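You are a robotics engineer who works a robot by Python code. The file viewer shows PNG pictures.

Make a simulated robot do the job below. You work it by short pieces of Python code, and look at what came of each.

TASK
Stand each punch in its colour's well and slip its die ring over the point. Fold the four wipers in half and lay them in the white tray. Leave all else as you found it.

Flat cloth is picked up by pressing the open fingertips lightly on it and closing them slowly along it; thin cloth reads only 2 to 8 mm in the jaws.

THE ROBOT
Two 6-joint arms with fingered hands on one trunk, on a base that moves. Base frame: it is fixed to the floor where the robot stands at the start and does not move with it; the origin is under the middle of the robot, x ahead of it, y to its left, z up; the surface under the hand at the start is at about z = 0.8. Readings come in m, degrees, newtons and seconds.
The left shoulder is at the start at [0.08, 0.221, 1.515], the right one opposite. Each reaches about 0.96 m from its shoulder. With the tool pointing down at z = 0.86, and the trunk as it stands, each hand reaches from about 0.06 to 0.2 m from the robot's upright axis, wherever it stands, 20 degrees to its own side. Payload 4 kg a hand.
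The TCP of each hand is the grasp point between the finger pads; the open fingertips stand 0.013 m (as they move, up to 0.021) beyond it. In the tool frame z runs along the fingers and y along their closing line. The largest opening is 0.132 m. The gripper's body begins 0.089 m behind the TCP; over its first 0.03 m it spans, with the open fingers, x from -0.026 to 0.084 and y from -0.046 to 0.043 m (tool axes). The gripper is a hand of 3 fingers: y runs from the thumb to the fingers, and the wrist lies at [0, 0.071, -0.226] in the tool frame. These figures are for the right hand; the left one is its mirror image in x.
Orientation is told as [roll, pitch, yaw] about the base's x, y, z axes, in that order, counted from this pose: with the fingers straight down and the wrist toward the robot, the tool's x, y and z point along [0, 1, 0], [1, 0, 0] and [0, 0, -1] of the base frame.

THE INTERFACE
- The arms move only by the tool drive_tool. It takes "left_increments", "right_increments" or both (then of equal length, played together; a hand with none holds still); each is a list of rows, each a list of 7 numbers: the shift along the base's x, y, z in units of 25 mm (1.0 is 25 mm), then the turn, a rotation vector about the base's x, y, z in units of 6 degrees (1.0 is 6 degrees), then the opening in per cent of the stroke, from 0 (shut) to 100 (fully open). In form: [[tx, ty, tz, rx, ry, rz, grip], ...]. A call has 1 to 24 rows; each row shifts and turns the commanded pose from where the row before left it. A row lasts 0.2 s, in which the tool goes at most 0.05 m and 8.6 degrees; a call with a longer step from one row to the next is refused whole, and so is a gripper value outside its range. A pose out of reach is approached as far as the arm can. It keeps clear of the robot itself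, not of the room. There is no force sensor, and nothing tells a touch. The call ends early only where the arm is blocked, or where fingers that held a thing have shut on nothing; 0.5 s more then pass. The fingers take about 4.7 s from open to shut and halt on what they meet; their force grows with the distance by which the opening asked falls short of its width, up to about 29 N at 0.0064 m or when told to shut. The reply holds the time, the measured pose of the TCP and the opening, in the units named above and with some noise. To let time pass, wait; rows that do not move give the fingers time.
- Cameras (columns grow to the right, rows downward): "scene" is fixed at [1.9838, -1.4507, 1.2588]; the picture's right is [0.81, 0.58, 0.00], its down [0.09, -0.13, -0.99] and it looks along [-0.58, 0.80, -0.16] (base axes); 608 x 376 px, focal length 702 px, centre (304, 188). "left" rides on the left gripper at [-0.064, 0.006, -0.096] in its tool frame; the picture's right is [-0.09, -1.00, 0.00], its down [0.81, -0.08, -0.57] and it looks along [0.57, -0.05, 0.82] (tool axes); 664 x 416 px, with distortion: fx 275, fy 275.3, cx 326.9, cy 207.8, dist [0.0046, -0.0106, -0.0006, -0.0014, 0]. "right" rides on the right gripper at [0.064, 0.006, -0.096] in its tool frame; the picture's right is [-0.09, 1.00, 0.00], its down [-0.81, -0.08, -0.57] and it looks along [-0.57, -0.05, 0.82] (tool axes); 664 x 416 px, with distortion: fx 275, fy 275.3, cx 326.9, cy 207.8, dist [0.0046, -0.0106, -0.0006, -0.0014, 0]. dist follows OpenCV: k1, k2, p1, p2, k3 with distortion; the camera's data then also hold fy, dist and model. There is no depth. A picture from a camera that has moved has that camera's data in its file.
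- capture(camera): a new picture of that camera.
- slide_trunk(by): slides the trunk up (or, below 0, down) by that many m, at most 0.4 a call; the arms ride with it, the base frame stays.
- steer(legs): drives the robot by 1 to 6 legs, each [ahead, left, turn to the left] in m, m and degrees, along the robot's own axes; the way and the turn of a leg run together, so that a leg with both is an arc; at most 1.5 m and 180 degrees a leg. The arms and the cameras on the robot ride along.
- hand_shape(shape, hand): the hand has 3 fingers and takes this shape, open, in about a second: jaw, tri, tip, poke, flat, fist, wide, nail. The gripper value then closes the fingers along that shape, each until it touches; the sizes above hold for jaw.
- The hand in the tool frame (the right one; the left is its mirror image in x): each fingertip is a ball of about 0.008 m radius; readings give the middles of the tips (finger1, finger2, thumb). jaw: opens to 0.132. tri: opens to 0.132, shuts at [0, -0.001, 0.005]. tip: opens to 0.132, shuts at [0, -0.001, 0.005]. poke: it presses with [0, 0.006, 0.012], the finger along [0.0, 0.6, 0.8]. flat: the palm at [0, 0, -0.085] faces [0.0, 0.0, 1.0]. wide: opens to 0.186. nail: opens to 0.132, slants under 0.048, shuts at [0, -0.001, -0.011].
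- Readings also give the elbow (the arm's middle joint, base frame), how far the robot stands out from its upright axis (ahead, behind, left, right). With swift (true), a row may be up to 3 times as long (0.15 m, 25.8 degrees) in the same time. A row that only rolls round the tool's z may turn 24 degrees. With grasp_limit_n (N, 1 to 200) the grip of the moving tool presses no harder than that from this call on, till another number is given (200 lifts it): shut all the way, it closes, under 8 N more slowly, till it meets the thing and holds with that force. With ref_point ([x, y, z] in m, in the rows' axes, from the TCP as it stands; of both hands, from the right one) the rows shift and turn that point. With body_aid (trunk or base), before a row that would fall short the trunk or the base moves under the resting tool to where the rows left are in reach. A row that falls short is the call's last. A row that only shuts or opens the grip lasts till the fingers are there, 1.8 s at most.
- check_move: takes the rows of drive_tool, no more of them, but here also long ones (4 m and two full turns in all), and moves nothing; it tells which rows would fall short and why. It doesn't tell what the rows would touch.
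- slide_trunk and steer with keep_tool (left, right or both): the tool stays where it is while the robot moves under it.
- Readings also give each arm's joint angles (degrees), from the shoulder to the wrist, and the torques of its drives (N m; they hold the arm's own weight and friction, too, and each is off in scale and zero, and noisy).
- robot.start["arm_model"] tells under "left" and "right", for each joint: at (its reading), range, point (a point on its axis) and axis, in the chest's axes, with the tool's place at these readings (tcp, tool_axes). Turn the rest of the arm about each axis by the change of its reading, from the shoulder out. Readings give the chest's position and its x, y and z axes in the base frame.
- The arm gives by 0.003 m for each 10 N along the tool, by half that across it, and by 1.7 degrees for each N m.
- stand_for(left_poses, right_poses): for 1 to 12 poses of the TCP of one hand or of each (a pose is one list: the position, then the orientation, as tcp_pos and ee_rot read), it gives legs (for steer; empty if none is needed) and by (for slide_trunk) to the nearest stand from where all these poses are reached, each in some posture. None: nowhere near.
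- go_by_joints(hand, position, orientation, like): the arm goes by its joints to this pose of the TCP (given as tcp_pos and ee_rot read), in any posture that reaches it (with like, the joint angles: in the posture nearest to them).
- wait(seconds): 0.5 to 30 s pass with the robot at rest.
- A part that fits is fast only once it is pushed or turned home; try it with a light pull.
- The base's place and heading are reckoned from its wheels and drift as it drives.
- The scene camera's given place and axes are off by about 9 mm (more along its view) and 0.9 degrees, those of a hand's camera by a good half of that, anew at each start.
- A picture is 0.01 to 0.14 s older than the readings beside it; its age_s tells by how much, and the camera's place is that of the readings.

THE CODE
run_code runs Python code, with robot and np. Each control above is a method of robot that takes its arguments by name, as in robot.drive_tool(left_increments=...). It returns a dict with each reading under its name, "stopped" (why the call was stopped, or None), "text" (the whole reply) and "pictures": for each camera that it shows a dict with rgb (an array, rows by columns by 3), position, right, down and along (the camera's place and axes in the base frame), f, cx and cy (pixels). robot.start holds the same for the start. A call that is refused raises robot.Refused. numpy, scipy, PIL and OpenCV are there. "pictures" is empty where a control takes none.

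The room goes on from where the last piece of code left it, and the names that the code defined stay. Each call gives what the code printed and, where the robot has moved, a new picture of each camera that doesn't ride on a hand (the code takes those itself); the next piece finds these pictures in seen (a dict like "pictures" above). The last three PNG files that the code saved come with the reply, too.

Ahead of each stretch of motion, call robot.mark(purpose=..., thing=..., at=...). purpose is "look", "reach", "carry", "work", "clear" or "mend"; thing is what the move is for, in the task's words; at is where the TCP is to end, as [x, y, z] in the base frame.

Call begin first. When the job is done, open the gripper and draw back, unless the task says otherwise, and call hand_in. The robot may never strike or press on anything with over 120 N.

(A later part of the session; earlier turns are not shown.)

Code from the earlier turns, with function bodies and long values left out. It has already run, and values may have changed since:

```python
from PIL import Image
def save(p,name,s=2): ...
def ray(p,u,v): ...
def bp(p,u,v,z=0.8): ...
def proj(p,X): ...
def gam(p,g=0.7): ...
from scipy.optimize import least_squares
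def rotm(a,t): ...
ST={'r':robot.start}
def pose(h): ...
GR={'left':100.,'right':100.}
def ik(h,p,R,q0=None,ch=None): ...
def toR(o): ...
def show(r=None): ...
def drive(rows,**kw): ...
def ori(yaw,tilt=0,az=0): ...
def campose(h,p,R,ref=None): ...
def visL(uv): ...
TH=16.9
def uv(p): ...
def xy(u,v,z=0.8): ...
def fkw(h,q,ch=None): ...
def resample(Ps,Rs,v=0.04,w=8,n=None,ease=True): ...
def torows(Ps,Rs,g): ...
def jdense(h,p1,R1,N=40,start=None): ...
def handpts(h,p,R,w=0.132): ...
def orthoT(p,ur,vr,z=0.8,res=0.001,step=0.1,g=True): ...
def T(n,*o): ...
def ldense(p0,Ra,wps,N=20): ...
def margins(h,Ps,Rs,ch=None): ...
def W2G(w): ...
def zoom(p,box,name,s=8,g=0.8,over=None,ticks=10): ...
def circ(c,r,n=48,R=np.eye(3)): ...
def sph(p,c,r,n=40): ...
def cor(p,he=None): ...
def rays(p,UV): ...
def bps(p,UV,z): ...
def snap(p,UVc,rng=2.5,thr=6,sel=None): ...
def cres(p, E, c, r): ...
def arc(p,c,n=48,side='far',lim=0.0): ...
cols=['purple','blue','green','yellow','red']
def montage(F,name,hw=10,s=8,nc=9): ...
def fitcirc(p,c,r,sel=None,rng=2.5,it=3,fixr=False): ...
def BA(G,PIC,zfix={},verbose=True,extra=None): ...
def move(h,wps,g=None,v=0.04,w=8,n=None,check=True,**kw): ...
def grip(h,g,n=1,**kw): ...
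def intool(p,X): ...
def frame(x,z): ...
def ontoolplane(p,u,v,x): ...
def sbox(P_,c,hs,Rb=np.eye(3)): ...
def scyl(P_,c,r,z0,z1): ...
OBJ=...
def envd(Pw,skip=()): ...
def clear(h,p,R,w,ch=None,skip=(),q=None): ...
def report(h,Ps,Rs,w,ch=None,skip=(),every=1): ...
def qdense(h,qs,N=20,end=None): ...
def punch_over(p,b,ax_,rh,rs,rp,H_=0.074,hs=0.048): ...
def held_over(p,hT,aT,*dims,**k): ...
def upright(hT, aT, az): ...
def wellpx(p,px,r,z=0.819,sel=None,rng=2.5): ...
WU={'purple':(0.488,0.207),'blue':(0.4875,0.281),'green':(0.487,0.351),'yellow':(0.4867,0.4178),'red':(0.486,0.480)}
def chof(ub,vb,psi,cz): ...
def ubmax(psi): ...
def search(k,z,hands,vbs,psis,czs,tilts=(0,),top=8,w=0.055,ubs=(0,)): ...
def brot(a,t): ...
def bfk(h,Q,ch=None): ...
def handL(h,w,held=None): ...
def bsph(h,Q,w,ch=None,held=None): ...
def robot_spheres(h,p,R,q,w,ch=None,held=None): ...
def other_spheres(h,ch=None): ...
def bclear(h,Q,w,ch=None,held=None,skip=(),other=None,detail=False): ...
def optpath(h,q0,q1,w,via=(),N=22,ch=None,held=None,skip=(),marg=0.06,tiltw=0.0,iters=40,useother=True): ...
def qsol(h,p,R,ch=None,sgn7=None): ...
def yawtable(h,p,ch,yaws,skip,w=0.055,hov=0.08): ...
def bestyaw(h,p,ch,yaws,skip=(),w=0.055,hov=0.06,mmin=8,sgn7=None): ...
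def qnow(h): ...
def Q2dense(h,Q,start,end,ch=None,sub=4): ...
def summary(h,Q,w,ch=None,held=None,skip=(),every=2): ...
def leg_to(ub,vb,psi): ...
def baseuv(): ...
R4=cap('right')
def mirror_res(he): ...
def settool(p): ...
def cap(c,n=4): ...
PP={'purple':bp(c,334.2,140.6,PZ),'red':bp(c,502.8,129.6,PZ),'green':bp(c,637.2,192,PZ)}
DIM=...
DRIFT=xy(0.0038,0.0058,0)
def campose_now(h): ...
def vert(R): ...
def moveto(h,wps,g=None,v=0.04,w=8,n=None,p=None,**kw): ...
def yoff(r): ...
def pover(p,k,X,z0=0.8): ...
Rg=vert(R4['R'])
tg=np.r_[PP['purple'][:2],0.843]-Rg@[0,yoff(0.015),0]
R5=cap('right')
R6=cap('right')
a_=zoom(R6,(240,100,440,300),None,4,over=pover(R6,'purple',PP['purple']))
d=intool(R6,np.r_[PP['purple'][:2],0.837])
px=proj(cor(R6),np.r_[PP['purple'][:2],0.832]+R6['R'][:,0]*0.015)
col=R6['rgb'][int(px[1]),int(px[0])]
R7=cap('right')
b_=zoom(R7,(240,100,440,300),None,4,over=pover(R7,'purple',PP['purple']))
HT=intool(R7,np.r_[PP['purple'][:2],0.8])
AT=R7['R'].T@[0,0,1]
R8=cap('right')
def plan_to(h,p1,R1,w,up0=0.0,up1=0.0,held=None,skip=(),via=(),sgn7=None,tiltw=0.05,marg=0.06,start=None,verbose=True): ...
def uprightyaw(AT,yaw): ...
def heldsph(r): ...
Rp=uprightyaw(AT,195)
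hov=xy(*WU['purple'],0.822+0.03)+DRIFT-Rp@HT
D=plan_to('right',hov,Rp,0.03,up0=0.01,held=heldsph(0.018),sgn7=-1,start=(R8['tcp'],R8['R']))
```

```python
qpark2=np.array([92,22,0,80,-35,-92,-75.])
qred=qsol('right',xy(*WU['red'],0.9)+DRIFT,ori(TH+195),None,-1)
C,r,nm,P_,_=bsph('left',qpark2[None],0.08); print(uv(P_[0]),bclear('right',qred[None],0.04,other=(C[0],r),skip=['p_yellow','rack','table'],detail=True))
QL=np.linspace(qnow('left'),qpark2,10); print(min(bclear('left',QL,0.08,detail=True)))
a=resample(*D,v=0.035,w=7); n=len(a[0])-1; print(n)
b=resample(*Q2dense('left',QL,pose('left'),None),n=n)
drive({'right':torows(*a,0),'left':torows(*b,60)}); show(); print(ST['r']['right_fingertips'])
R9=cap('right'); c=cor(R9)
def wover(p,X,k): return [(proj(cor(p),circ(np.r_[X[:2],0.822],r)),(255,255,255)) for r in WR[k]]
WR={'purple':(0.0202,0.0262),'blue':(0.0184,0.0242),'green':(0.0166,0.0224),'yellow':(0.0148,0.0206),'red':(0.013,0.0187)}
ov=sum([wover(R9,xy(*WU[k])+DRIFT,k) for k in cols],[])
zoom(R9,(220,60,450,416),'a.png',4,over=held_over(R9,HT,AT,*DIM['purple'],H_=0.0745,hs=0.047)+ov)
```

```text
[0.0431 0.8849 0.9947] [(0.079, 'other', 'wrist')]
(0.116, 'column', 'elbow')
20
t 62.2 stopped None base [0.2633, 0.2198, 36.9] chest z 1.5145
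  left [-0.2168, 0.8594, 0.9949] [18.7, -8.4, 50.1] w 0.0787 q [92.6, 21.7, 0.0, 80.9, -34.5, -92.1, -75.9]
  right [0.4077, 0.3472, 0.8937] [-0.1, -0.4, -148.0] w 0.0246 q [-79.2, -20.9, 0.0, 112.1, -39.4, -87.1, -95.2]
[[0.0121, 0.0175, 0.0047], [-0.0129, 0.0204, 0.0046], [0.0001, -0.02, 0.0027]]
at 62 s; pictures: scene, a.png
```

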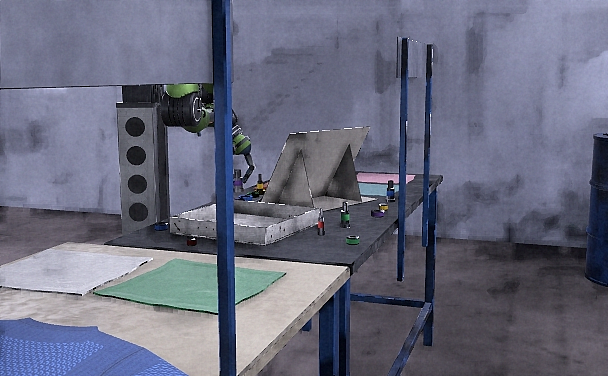

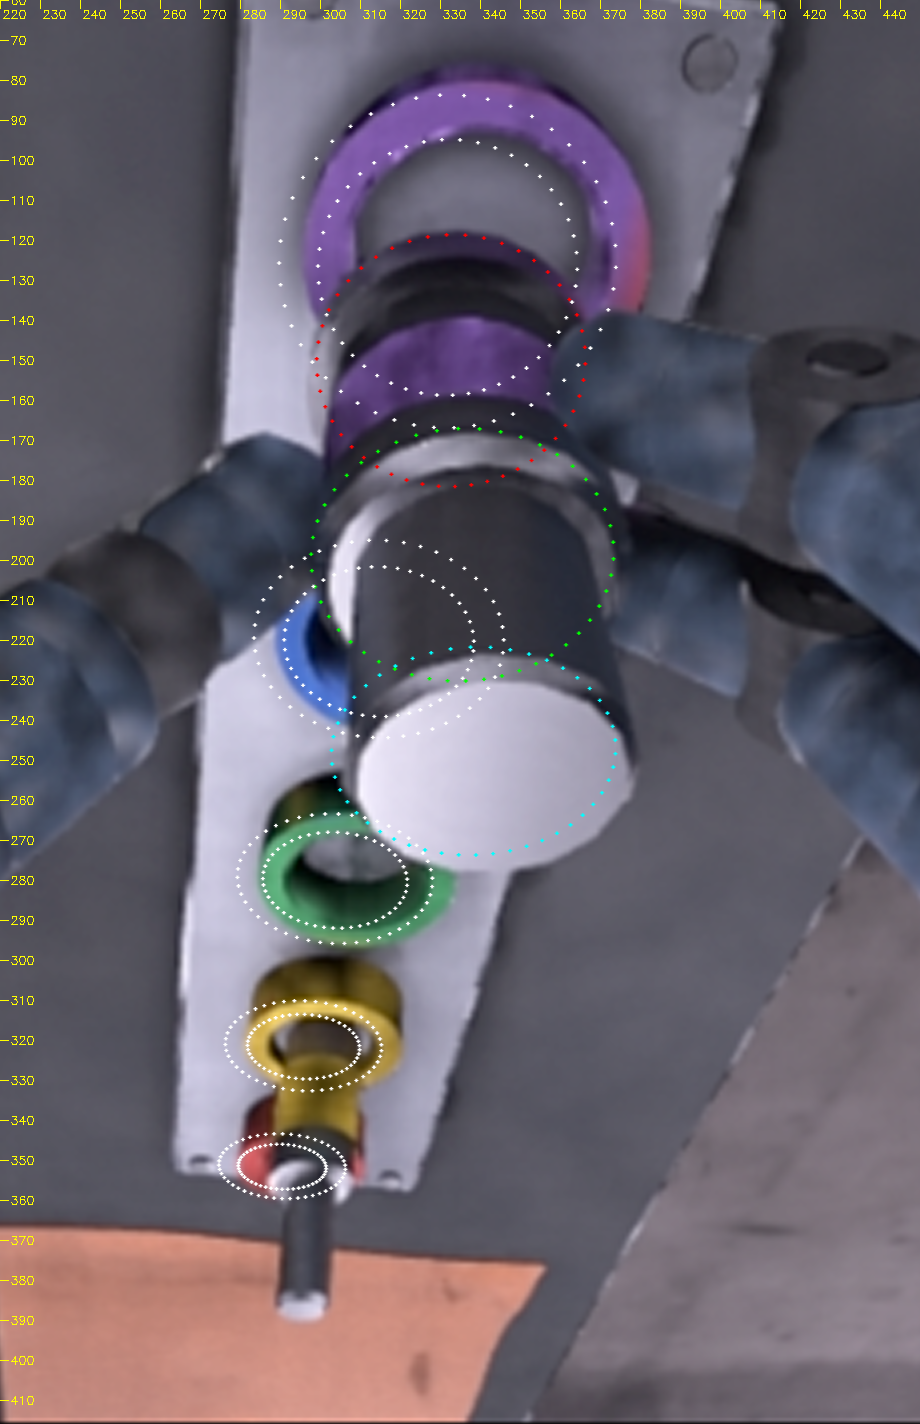

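```python
def fitwell(p,k,px=None,X=None,lim=0.1,rng=2.5):
    c=cor(p); X=bp(c,*px,0.822) if px else np.r_[X[:2],0.822]; sel=arc(c,X,side='near',lim=-lim)
    Es=[]
    for it in range(3):
        Es=[snap(c,proj(c,circ(X,r)),rng if it==0 else 1.2,sel=sel) for r in WR[k]]
        s=least_squares(lambda x:np.concatenate([cres(c,E,np.r_[x,0.822],r) for E,r in zip(Es,WR[k])]),X[:2],loss='soft_l1',f_scale=0.3,x_scale=0.001); X=np.r_[s.x,0.822]
    print('well',k,X,'n',[len(E) for E in Es],'rms',np.sqrt(np.mean(s.fun**2)).round(2)); return X
W_={}; W_['purple']=fitwell(R9,'purple',px=(339.3,123))
def shift_in_tool(pa,pxa,pb,pxb,zt):
    def f(p,px):
        c=cor(p); o=intool(p,c['position']); d=p['R'].T@ray(c,*px); return o+d*(zt-o[2])/d[2]
    return f(pb,pxb)-f(pa,pxa)
top=HT+AT*0.0755; top=top+shift_in_tool(R7,(338.5,251),R9,(343,253),top[2]); AT=(top-HT)/np.linalg.norm(top-HT); print(AT)
def level(R,AT):
    a=R@AT; k=np.cross(a,[0,0,1]); return rotm(k,np.arcsin(np.linalg.norm(k)))@R
Rp=level(R9['R'],AT); tg=np.r_[W_['purple'][:2],0.8255]-Rp@HT
moveto('right',[(tg+[0,0,0.012],Rp),(tg,Rp)],v=0.009,p=R9)
R10=cap('right'); X=fitwell(R10,'purple',X=W_['purple']); print('head',R10['tcp']+R10['R']@HT)
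zoom(R10,(260,80,420,290),'a.png',6,over=held_over(R10,HT,AT,*DIM['purple'],H_=0.0745,hs=0.047)+wover(R10,X,'purple'))
```

```text
well purple [0.4055 0.3428 0.822 ] n [14, 23] rms 0.53
[-0.0165  0.0255 -0.9995]
well purple [0.406  0.3428 0.822 ] n [20, 16] rms 0.52
head [0.4067 0.3429 0.8255]
at 64 s; pictures: scene, a.png
```

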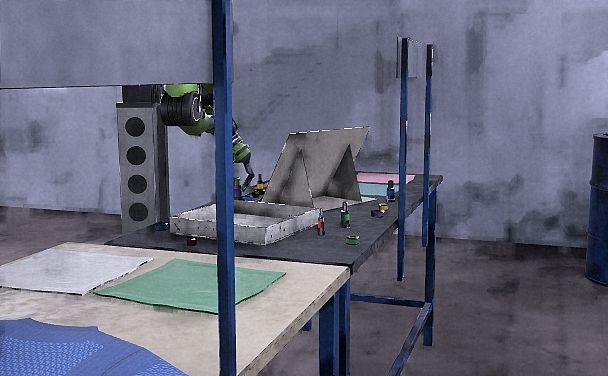

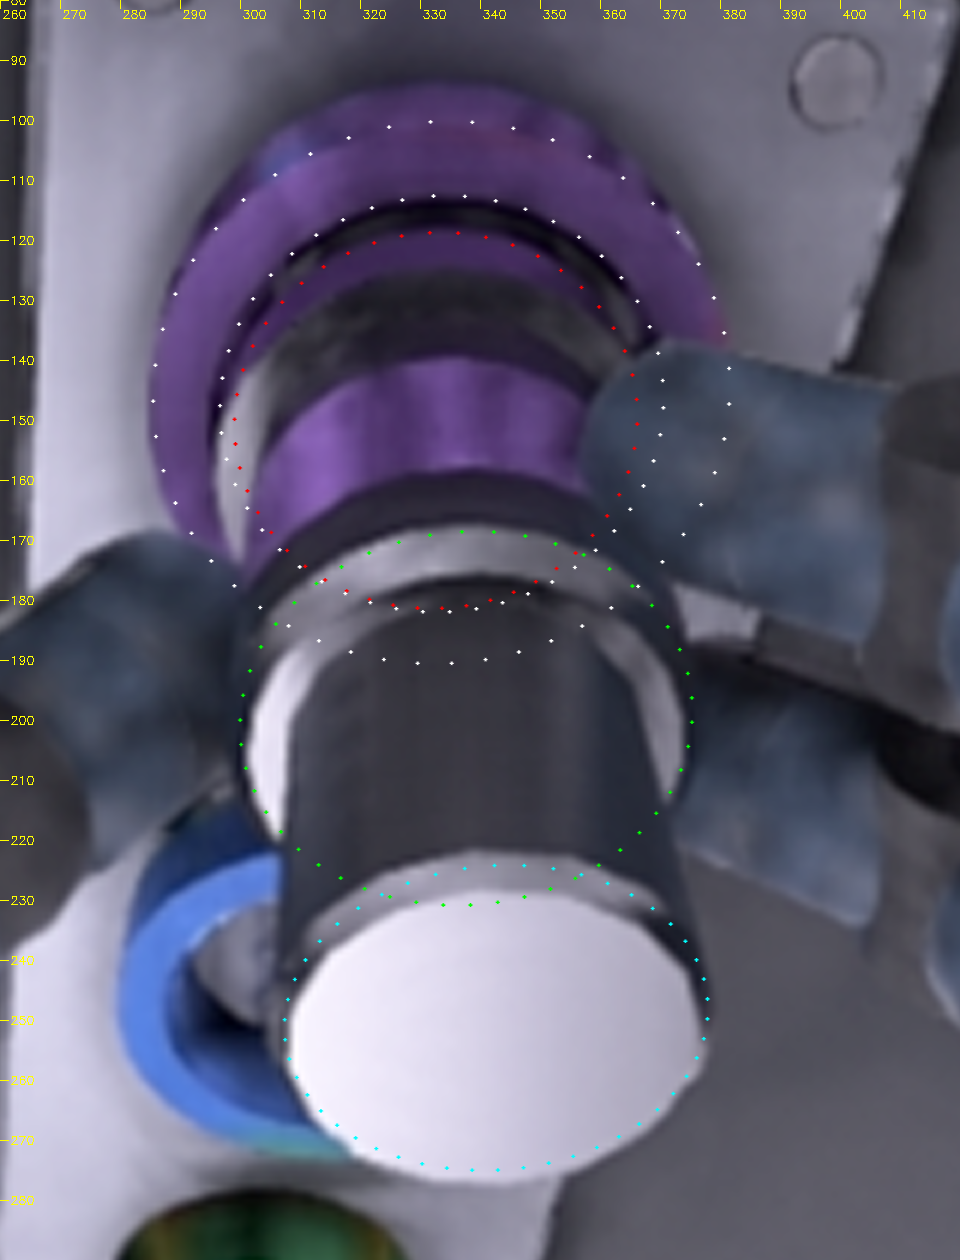

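```python
W_['purple']=X
tg=np.r_[X[:2],0.808]-R10['R']@HT
moveto('right',[(tg,R10['R'])],v=0.006,p=R10)
R11=cap('right'); a_=zoom(R11,(240,100,440,300),None,4,over=held_over(R11,HT,AT,*DIM['purple'],H_=0.0745,hs=0.047))
robot.mark(purpose='clear',thing='purple punch',at=tg.tolist())
grip('right',42); show()
R12=cap('right'); b_=zoom(R12,(240,100,440,300),None,4,over=pover(R12,'purple',X,0.808))
Image.fromarray(np.hstack([a_,b_])).save('a.png')
```

```text
t 66.4 stopped None base [0.2633, 0.2198, 36.9] chest z 1.5145
  left [-0.2169, 0.8596, 0.9949] [18.7, -8.4, 50.1] w 0.0787 q [92.6, 21.7, 0.0, 80.9, -34.5, -92.0, -75.9]
  right [0.4066, 0.3415, 0.8493] [-0.8, -1.4, -147.9] w 0.055 q [-79.0, -21.0, 0.0, 104.9, -38.9, -80.7, -90.4]
at 66 s; pictures: scene, a.png
```

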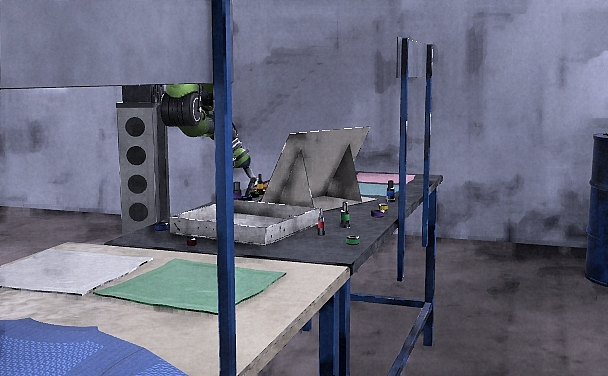

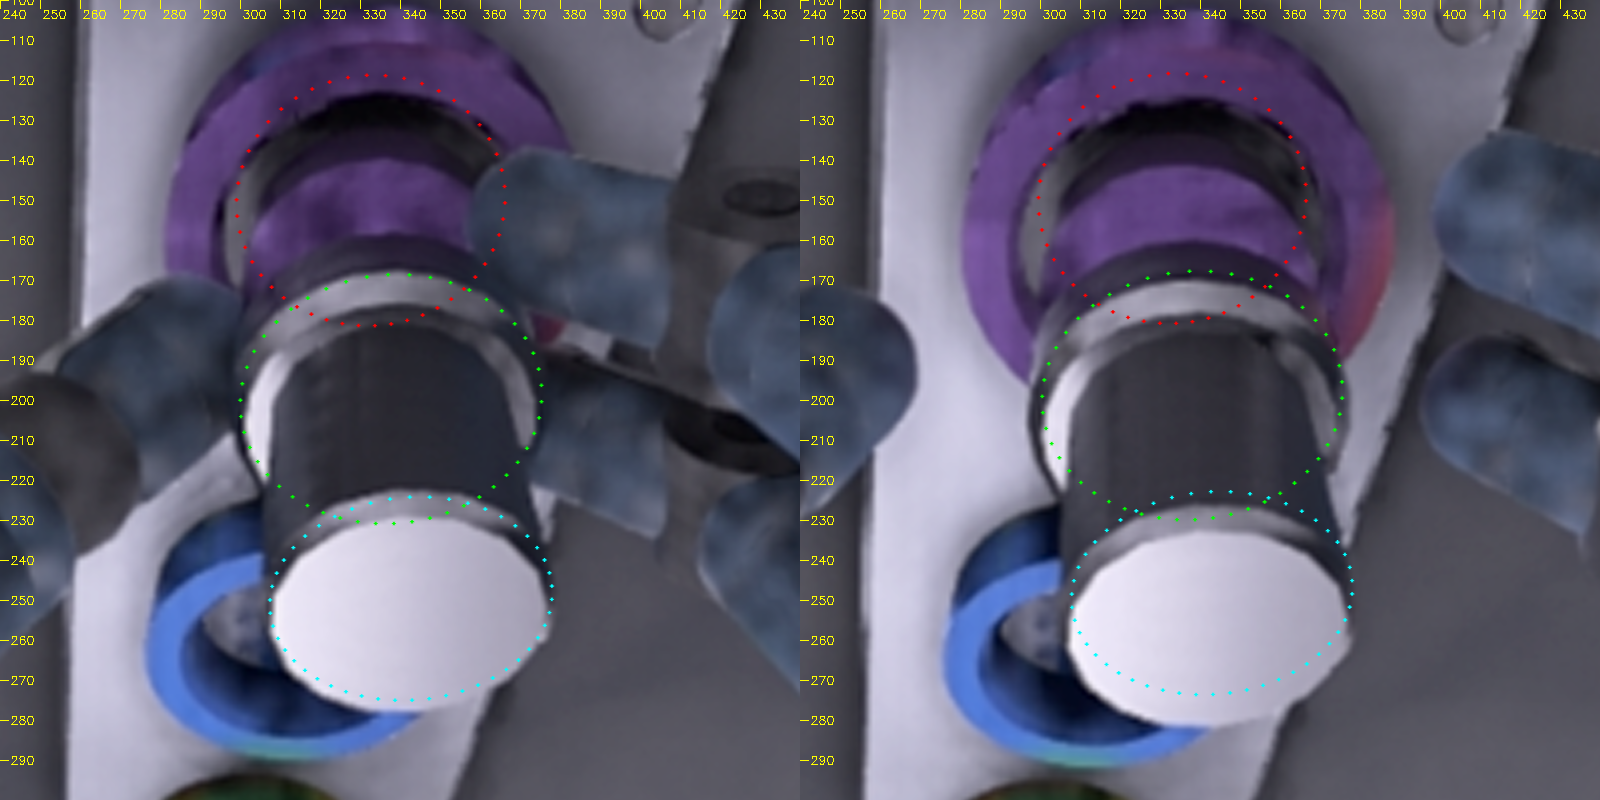

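```python
DRIFT=xy(0.0015,0.004,0)
OBJ['p_purple']=[*WU['purple'],0.016,0.884]
Rg=ori(TH+90); tg=np.r_[PP['red'][:2],0.842]-Rg@[0,yoff(0.008),0]
D=plan_to('right',tg+[0,0,0.052],Rg,0.055,up0=0.055,up1=0.02,sgn7=-1,start=(R12['tcp'],R12['R']))
a=resample(*D,v=0.04,w=8); print(len(a[0]))
robot.mark(purpose='reach',thing='red punch',at=tg.tolist())
drive({'right':torows(*a,np.r_[[42]*5,[36]*(len(a[0])-6)])}); show()
R13=cap('right'); print(R13['tcp']-tg); zoom(R13,(240,80,440,260),'a.png',6,over=pover(R13,'red',PP['red']))
```

```text
[0.489 0.205 0.905] tilt 2 (0.016, 'p_purple', 'tip') 28
   [0.526 0.142 0.948] tilt 3 (0.062, 'board', 'knuck') 20
   [0.576 0.094 0.958] tilt 3 (0.065, 'board', 'knuck') 18
   [0.633 0.054 0.958] tilt 3 (0.066, 'board', 'palm') 18
   [0.695 0.014 0.955] tilt 4 (0.06, 'board', 'neck') 19
   [ 0.759 -0.027  0.952] tilt 4 (0.075, 'board', 'wrist') 18
   [ 0.826 -0.071  0.944] tilt 3 (0.074, 'p_red', 'tip') 18
   [ 0.896 -0.11   0.914] tilt 0 (0.033, 'p_red', 'tip') 21
  min (0.016, 'p_purple', 'tip') joint margin 17.5
19
t 70.6 stopped None base [0.2633, 0.2198, 36.9] chest z 1.5145
  left [-0.2169, 0.8598, 0.9948] [18.7, -8.4, 50.1] w 0.0787 q [92.6, 21.8, 0.0, 80.7, -34.4, -92.0, -75.9]
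  right [0.887, 0.1581, 0.8941] [0.2, 0.2, 107.0] w 0.0476 q [18.6, 7.8, 0.0, 83.7, -40.1, -92.2, -90.1]
[ 0.0001 -0.0011  0.0521]
at 71 s; pictures: scene, a.png
```

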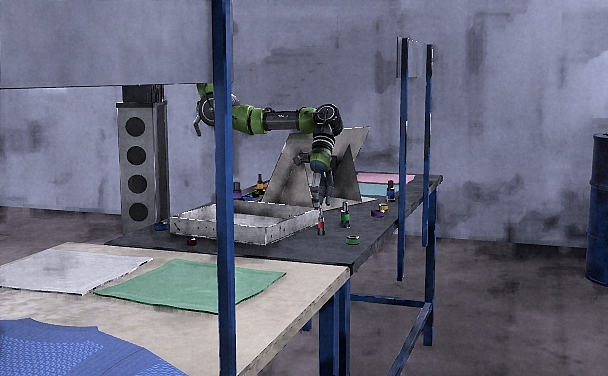

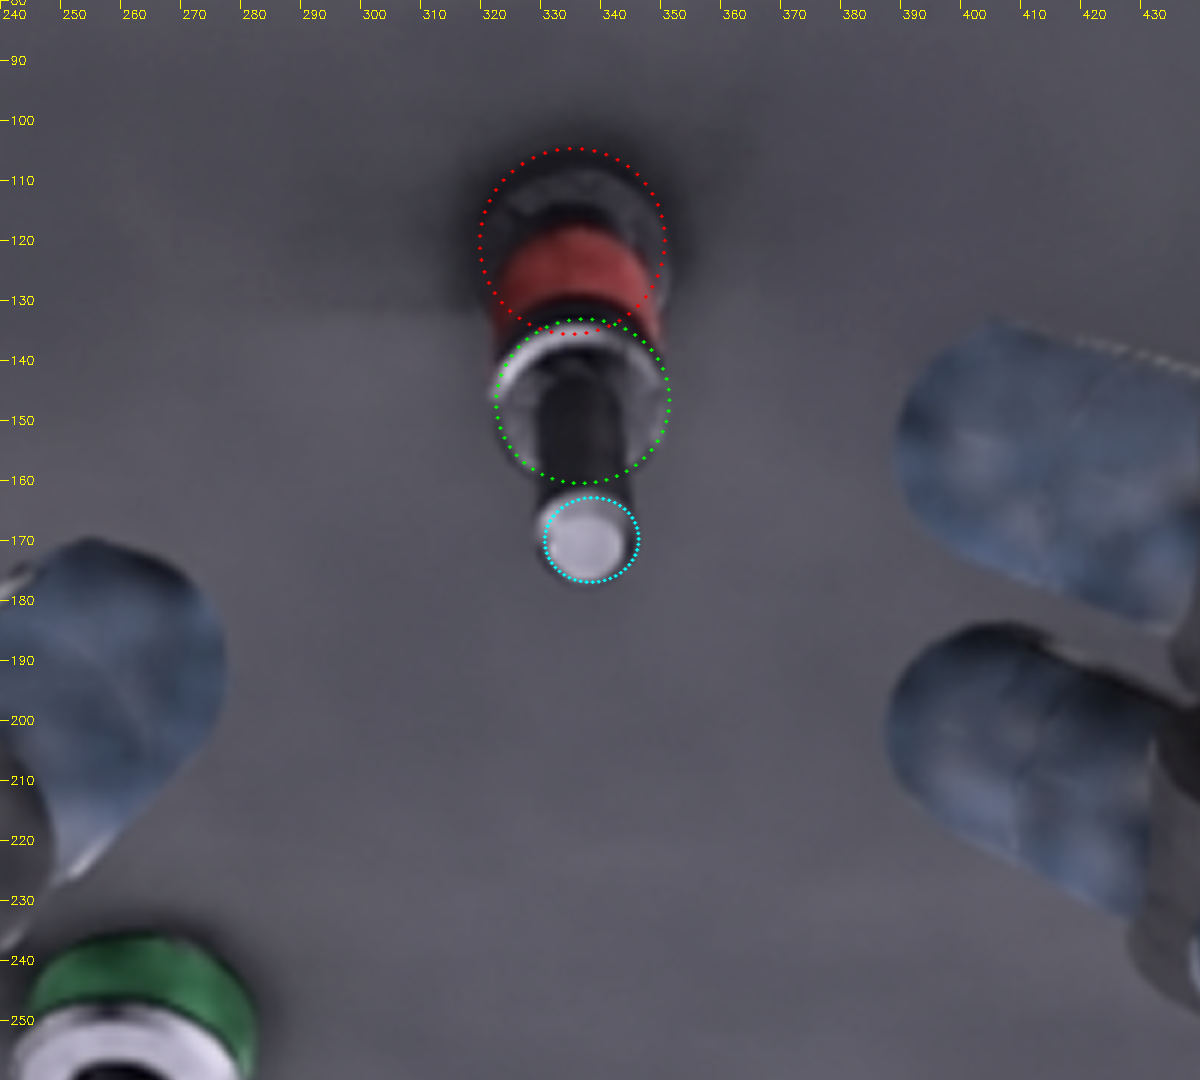

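```python
def pick_punch(k,p,px,force,zg=0.842):
    global HT,AT,RG
    X=bp(cor(p),*px,0.8755); PP[k]=X; h=p['cam']
    Rg=vert(p['R']); tg=np.r_[X[:2],zg]-Rg@[0,yoff(DIM[k][1]),0]
    moveto(h,[(tg+[0,0,0.03],Rg),(tg,Rg)],v=0.012,p=p)
    p1=cap(h); d=intool(p1,np.r_[X[:2],zg-0.005]); print('punch in tool',d)
    a_=zoom(p1,(250,100,420,300),None,3,over=pover(p1,k,X))
    px_=proj(cor(p1),np.r_[X[:2],0.83]+p1['R'][:,0]*DIM[k][1]); col=p1['rgb'][int(px_[1]),int(px_[0])].astype(int); print(col)
    if np.ptp(col)<22 or abs(d[0])>0.002:
        Image.fromarray(a_).save('a.png'); print('NOT CLOSED'); return None
    grip(h,0,grasp_limit_n=force); print(ST['r'][h+'_fingertips'],ST['r'][h+'_gripper_width'])
    p2=cap(h); HT=intool(p2,np.r_[X[:2],0.8]); AT=p2['R'].T@[0,0,1]; RG=p1
    b_=zoom(p2,(250,100,420,300),None,3,over=pover(p2,k,X))
    robot.mark(purpose='carry',thing=k+' punch',at=(xy(*WU[k],0.85)+DRIFT).tolist())
    drive({h:[[0,0,z,0,0,0,0] for z in (0.15,0.3,0.4,0.4)]}); show(); print(ST['r'][h+'_fingertips'])
    p3=cap(h); c_=zoom(p3,(250,100,420,300),None,3,over=held_over(p3,HT,AT,*DIM[k],H_=0.0745,hs=0.047))
    Image.fromarray(np.hstack([a_,b_,c_])).save('a.png'); return p3
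R14=pick_punch('red',R13,(337.5,170.7),10)
```

```text
punch in tool [0.0009 0.0018 0.0049]
[94 29 31]
[[0.0124, 0.012, 0.005], [-0.0118, 0.0095, 0.005], [-0.0001, -0.0092, 0.0032]] 0.0069
t 76.3 stopped None base [0.2633, 0.2198, 36.9] chest z 1.5145
  left [-0.216, 0.86, 0.995] [18.7, -8.4, 50.1] w 0.0787 q [92.6, 21.8, 0.0, 80.7, -34.5, -92.0, -75.9]
  right [0.8875, 0.1594, 0.8724] [-0.2, 0.2, 107.0] w 0.0069 q [18.4, 8.0, 0.0, 79.9, -40.1, -89.2, -87.4]
[[0.0124, 0.012, 0.005], [-0.0118, 0.0095, 0.005], [-0.0001, -0.0092, 0.0032]]
at 76 s; pictures: scene, a.png
```

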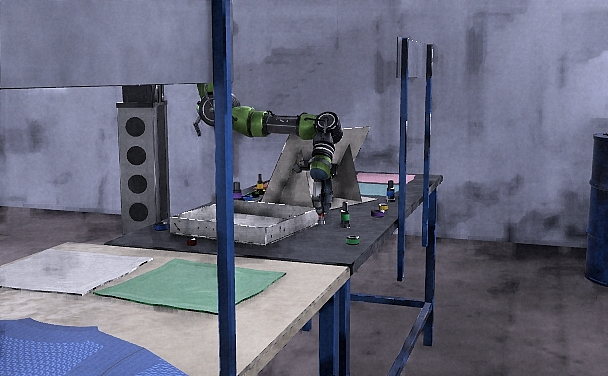

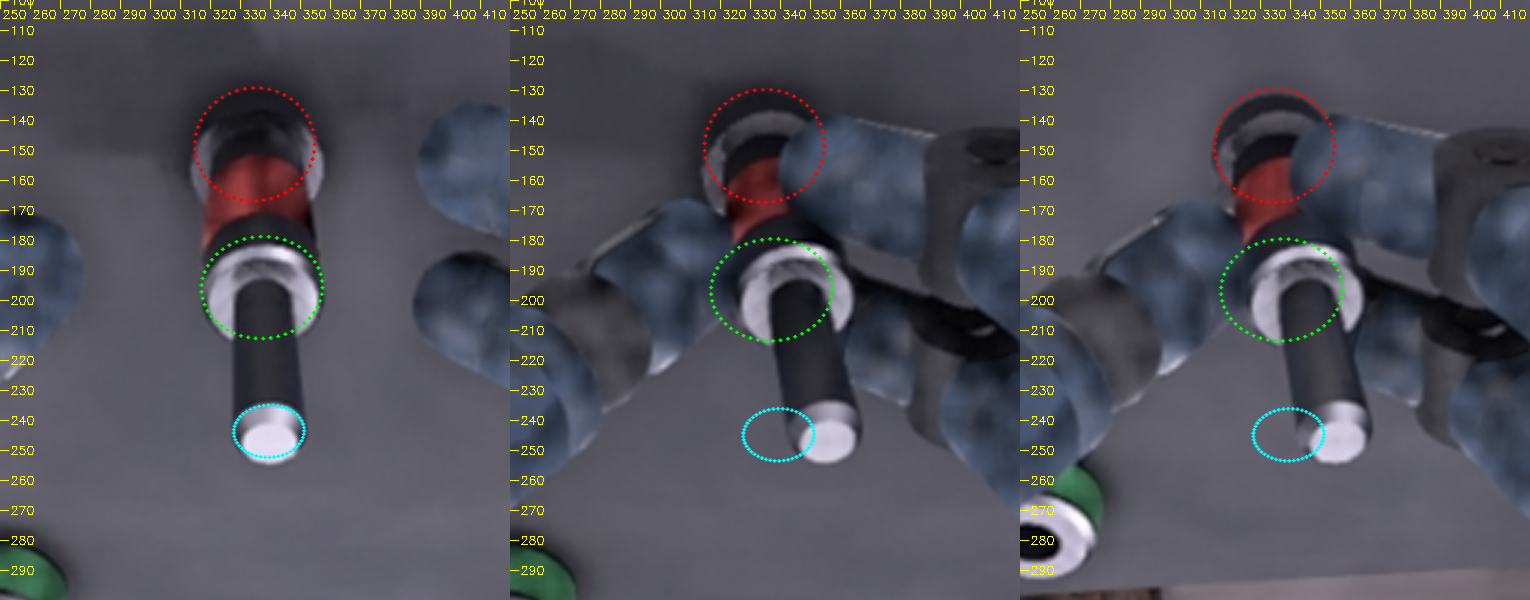

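```python
top=HT+AT*0.0755; top=top+shift_in_tool(RG,(339.5,247),R14,(355.6,247),top[2]); HT=HT+shift_in_tool(RG,(335.5,148),R14,(335.8,149),HT[2]); AT=(top-HT)/np.linalg.norm(top-HT); print(HT,AT)
OBJ.pop('p_red')
def carry_punch(k,p,yaw,sgn7,via=(),v=0.035):
    h=p['cam']; Rp=uprightyaw(AT,yaw); hov=xy(*WU[k],0.822+0.03)+DRIFT-Rp@HT
    D=plan_to(h,hov,Rp,0.025,up0=0.015,up1=0.03,held=heldsph(DIM[k][0]),sgn7=sgn7,start=(p['tcp'],p['R']),via=via,marg=0.05)
    return resample(*D,v=v,w=7)
a=carry_punch('red',R14,190,-1); print(len(a[0]))
```

```text
[0.0003 0.0019 0.0414] [-0.0002  0.062  -0.9981]
   [ 0.896 -0.11   0.888] tilt 0 (0.047, 'table', 'held') 24
   [ 0.87  -0.012  0.969] tilt 3 (0.07, 'p_green', 'held') 16
   [0.837 0.084 1.053] tilt 8 (0.074, 'board', 'knuck') 11
   [0.793 0.178 1.126] tilt 14 (0.055, 'board', 'tip') 8
   [0.732 0.268 1.144] tilt 15 (0.048, 'board', 'held') 8
   [0.658 0.35  1.085] tilt 9 (0.094, 'board', 'fing') 11
   [0.579 0.422 1.006] tilt 3 (0.112, 'p_yellow', 'held') 17
   [0.493 0.481 0.923] tilt 3 (0.041, 'p_yellow', 'held') 29
  min (0.041, 'p_yellow', 'held') joint margin 7.8
29
at 76 s; pictures: none, as the robot has not moved
```

```python
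def viaq(h,pts,sgn7): return [qsol(h,xy(*p[:3])+DRIFT,ori(TH+p[3],*(p[4:] or (0,0))),None,sgn7) for p in pts]
VIA=viaq('right',[(0.66,0.0,0.97,150),(0.5,0.2,0.99,205)],-1)
a=carry_punch('red',R14,190,-1,via=VIA); print(len(a[0]))
```

```text
[ 0.896 -0.11   0.888] tilt 0 (0.047, 'table', 'held') 24
   [ 0.818 -0.047  0.945] tilt 3 (0.057, 'tray', 'held') 19
   [0.717 0.015 0.972] tilt 2 (0.057, 'board', 'knuck') 16
   [0.628 0.089 0.992] tilt 2 (0.05, 'board', 'tip') 11
   [0.563 0.187 1.004] tilt 7 (0.066, 'board', 'knuck') 8
   [0.524 0.3   1.003] tilt 8 (0.061, 'gusset0', 'knuck') 9
   [0.51  0.409 0.982] tilt 6 (0.06, 'p_yellow', 'held') 16
   [0.493 0.481 0.923] tilt 3 (0.041, 'p_yellow', 'held') 29
  min (0.041, 'p_yellow', 'held') joint margin 7.8
27
at 76 s; pictures: none, as the robot has not moved
```

```python
drive({'right':torows(*a,0)}); show(); print(ST['r']['right_fingertips'])
R15=cap('right'); zoom(R15,(260,70,420,290),'a.png',6,over=held_over(R15,HT,AT,*DIM['red'],H_=0.0745,hs=0.047)+wover(R15,xy(*WU['red'])+DRIFT,'red'))
```

```text
t 82.7 stopped None base [0.2633, 0.2198, 36.9] chest z 1.5145
  left [-0.2163, 0.8594, 0.995] [18.7, -8.4, 50.1] w 0.0787 q [92.6, 21.5, 0.0, 81.3, -34.5, -92.2, -76.0]
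  right [0.3275, 0.6068, 0.8934] [0.0, -3.8, -153.3] w 0.0055 q [-73.1, 23.2, 0.0, 62.9, -36.3, -82.9, -93.0]
[[0.0119, 0.0111, 0.0056], [-0.0118, 0.0095, 0.005], [-0.0002, -0.0107, 0.0039]]
at 83 s; pictures: scene, a.png
```

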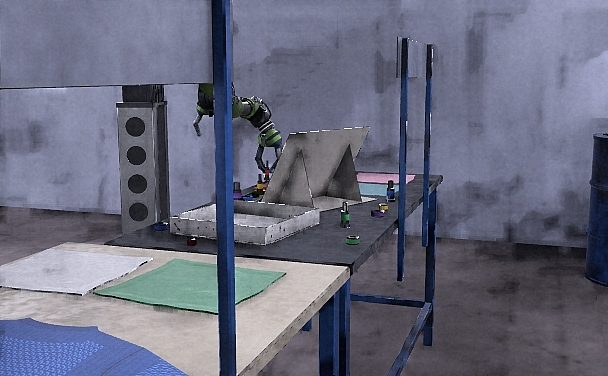

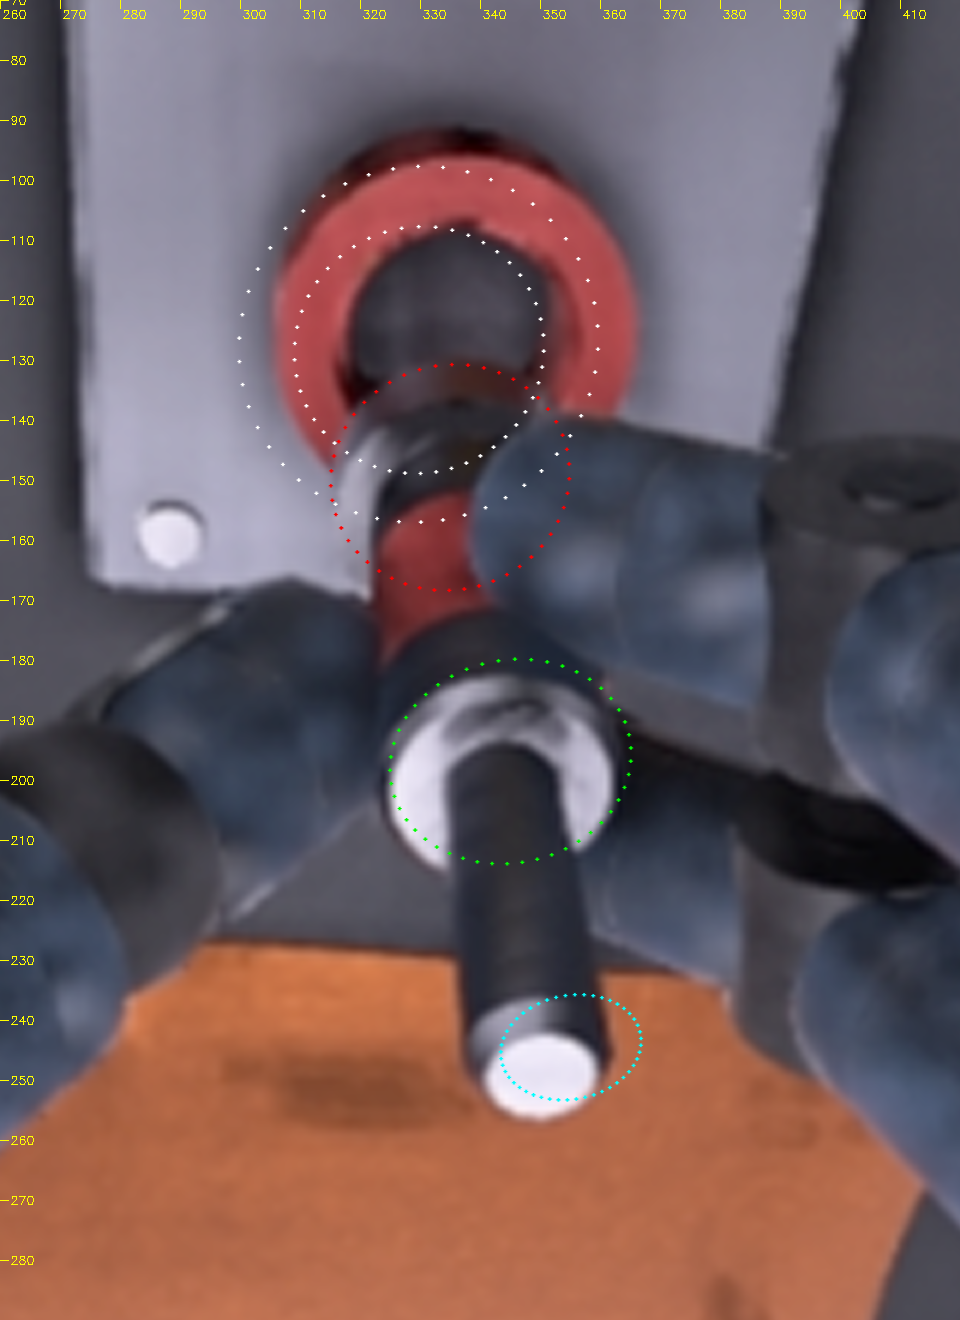

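```python
def approach_well(k,p,px):
    h=p['cam']; W_[k]=fitwell(p,k,px=px)
    Rp=level(p['R'],AT); tg=np.r_[W_[k][:2],0.8255]-Rp@HT
    moveto(h,[(tg+[0,0,0.012],Rp),(tg,Rp)],v=0.009,p=p)
    p1=cap(h); W_[k]=fitwell(p1,k,X=W_[k]); print('head',p1['tcp']+p1['R']@HT)
    zoom(p1,(260,80,420,290),'a.png',6,over=held_over(p1,HT,AT,*DIM[k],H_=0.0745,hs=0.047)+wover(p1,W_[k],k)); return p1
def seat(k,p,g):
    h=p['cam']; X=W_[k]; tg=np.r_[X[:2],0.808]-p['R']@HT
    moveto(h,[(tg,p['R'])],v=0.006,p=p)
    p1=cap(h); a_=zoom(p1,(240,100,440,300),None,4,over=held_over(p1,HT,AT,*DIM[k],H_=0.0745,hs=0.047))
    robot.mark(purpose='clear',thing=k+' punch',at=tg.tolist())
    grip(h,g); show()
    p2=cap(h); b_=zoom(p2,(240,100,440,300),None,4,over=pover(p2,k,X,0.808))
    Image.fromarray(np.hstack([a_,b_])).save('a.png'); OBJ['p_'+k]=[*WU[k],DIM[k][1]+0.001,0.884]; return p2
top=HT+AT*0.0755; top=top+shift_in_tool(R14,(355.6,247),R15,(350.3,249.3),top[2]); HT=HT+shift_in_tool(R14,(335.8,149),R15,(337.3,149),HT[2]); AT=(top-HT)/np.linalg.norm(top-HT); print(HT,AT)
R16=approach_well('red',R15,(335.7,127))
```

```text
[0.0003 0.0028 0.0414] [-0.0104  0.0291 -0.9995]
well red [0.3225 0.6027 0.822 ] n [11, 25] rms 0.37
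well red [0.3229 0.6025 0.822 ] n [18, 21] rms 0.21
head [0.3224 0.6021 0.8251]
at 84 s; pictures: scene, a.png
```

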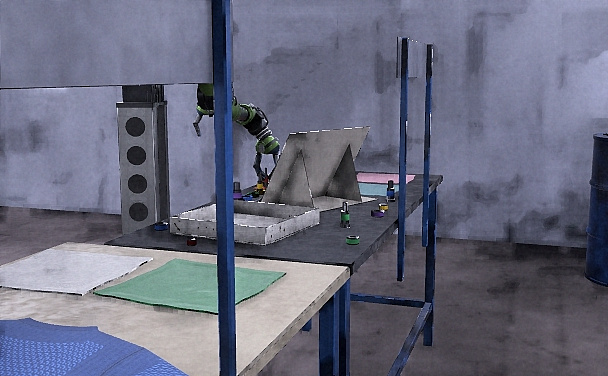

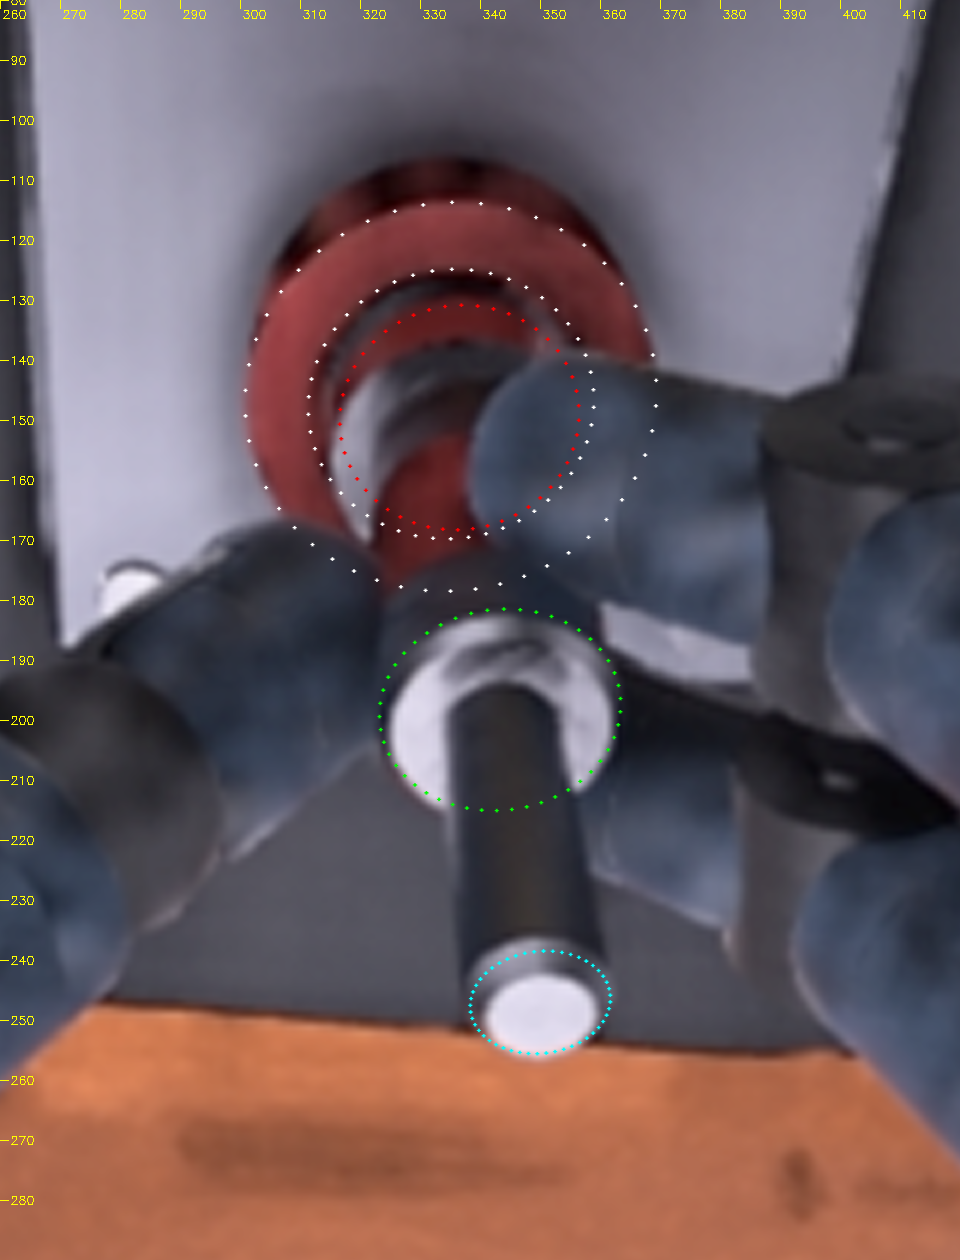

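```python
R17=seat('red',R16,34)
print(uv(W_['red'])[:2]-WU['red'],uv(W_['purple'])[:2]-WU['purple'])
Rg=ori(TH+110); tg=np.r_[PP['green'][:2],0.842]-Rg@[0,yoff(0.0115),0]
VIA=viaq('right',[(0.5,0.2,0.98,205),(0.68,0.0,0.96,150)],-1)
D=plan_to('right',tg+[0,0,0.052],Rg,0.05,up0=0.06,up1=0.02,sgn7=-1,start=(R17['tcp'],R17['R']),via=VIA,marg=0.05)
a=resample(*D,v=0.04,w=8); print(len(a[0]))
```

```text
t 86.9 stopped None base [0.2633, 0.2198, 36.9] chest z 1.5145
  left [-0.2166, 0.8598, 0.9949] [18.7, -8.4, 50.1] w 0.0787 q [92.6, 21.5, 0.0, 81.3, -34.5, -92.2, -76.0]
  right [0.3255, 0.6034, 0.8488] [-0.4, -1.8, -153.3] w 0.0453 q [-74.3, 24.6, 0.0, 52.7, -39.3, -76.3, -86.0]
[-0.0019  0.0026] [0.0001 0.0029]
   [0.487 0.479 0.909] tilt 2 (0.023, 'p_red', 'tip') 30
   [0.491 0.378 0.947] tilt 4 (0.059, 'p_yellow', 'tip') 15
   [0.505 0.267 0.954] tilt 5 (0.048, 'gusset0', 'knuck') 8
   [0.55  0.163 0.957] tilt 5 (0.049, 'board', 'knuck') 9
   [0.618 0.082 0.953] tilt 2 (0.056, 'board', 'tip') 15
   [0.706 0.03  0.946] tilt 1 (0.048, 'board', 'neck') 21
   [0.816 0.015 0.934] tilt 2 (0.066, 'board', 'wrist') 22
   [0.932 0.014 0.914] tilt 0 (0.031, 'p_green', 'tip') 25
  min (0.023, 'p_red', 'tip') joint margin 7.9
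24
at 87 s; pictures: scene, a.png
```

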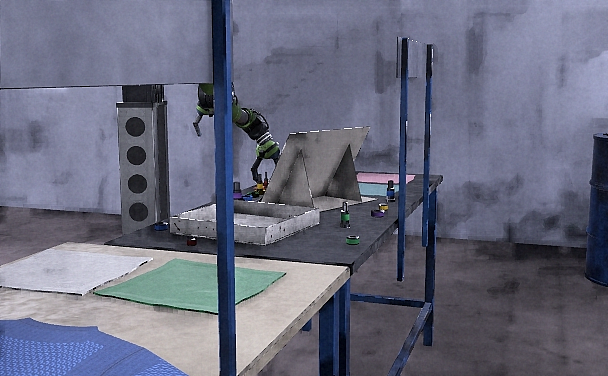

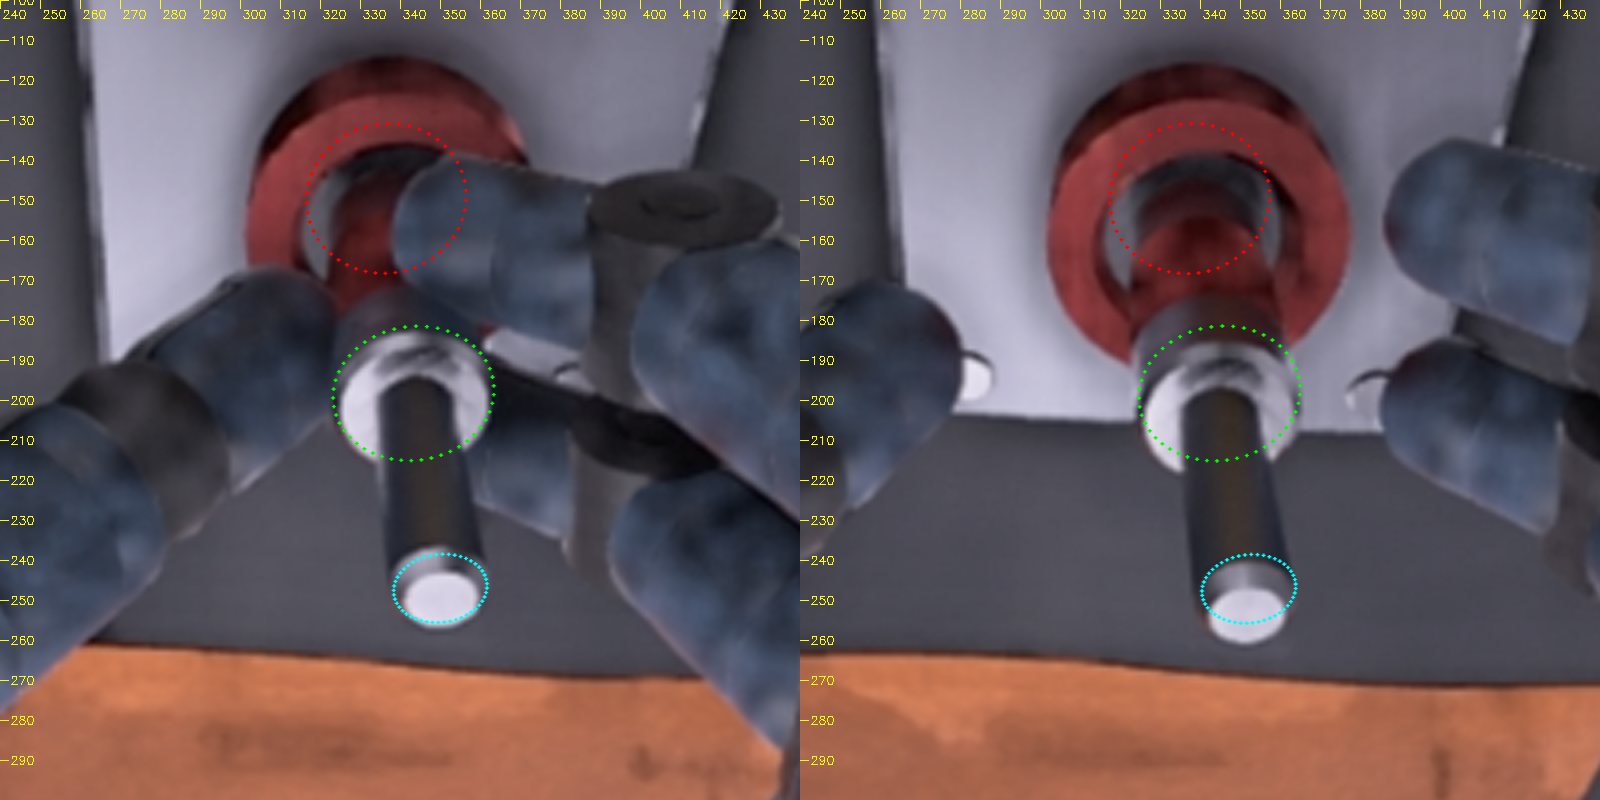

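```python
robot.mark(purpose='reach',thing='green punch',at=tg.tolist())
drive({'right':torows(*a,np.r_[[34]*4,[40]*(len(a[0])-5)])}); show()
R18=cap('right'); print(R18['tcp']-tg); zoom(R18,(240,80,440,260),'a.png',6,over=pover(R18,'green',PP['green'])); save(gam(R18,0.8),'right.png')
```

```text
t 92.8 stopped None base [0.2633, 0.2198, 36.9] chest z 1.5145
  left [-0.2164, 0.8599, 0.9949] [18.7, -8.4, 50.1] w 0.0787 q [92.6, 21.8, 0.0, 80.8, -34.4, -92.0, -75.9]
  right [0.8854, 0.2871, 0.895] [0.1, 0.3, 127.0] w 0.0527 q [3.5, 12.5, 0.0, 77.8, -40.2, -87.9, -93.0]
[ 0.     -0.0009  0.053 ]
at 93 s; pictures: scene, a.png, right.png
```

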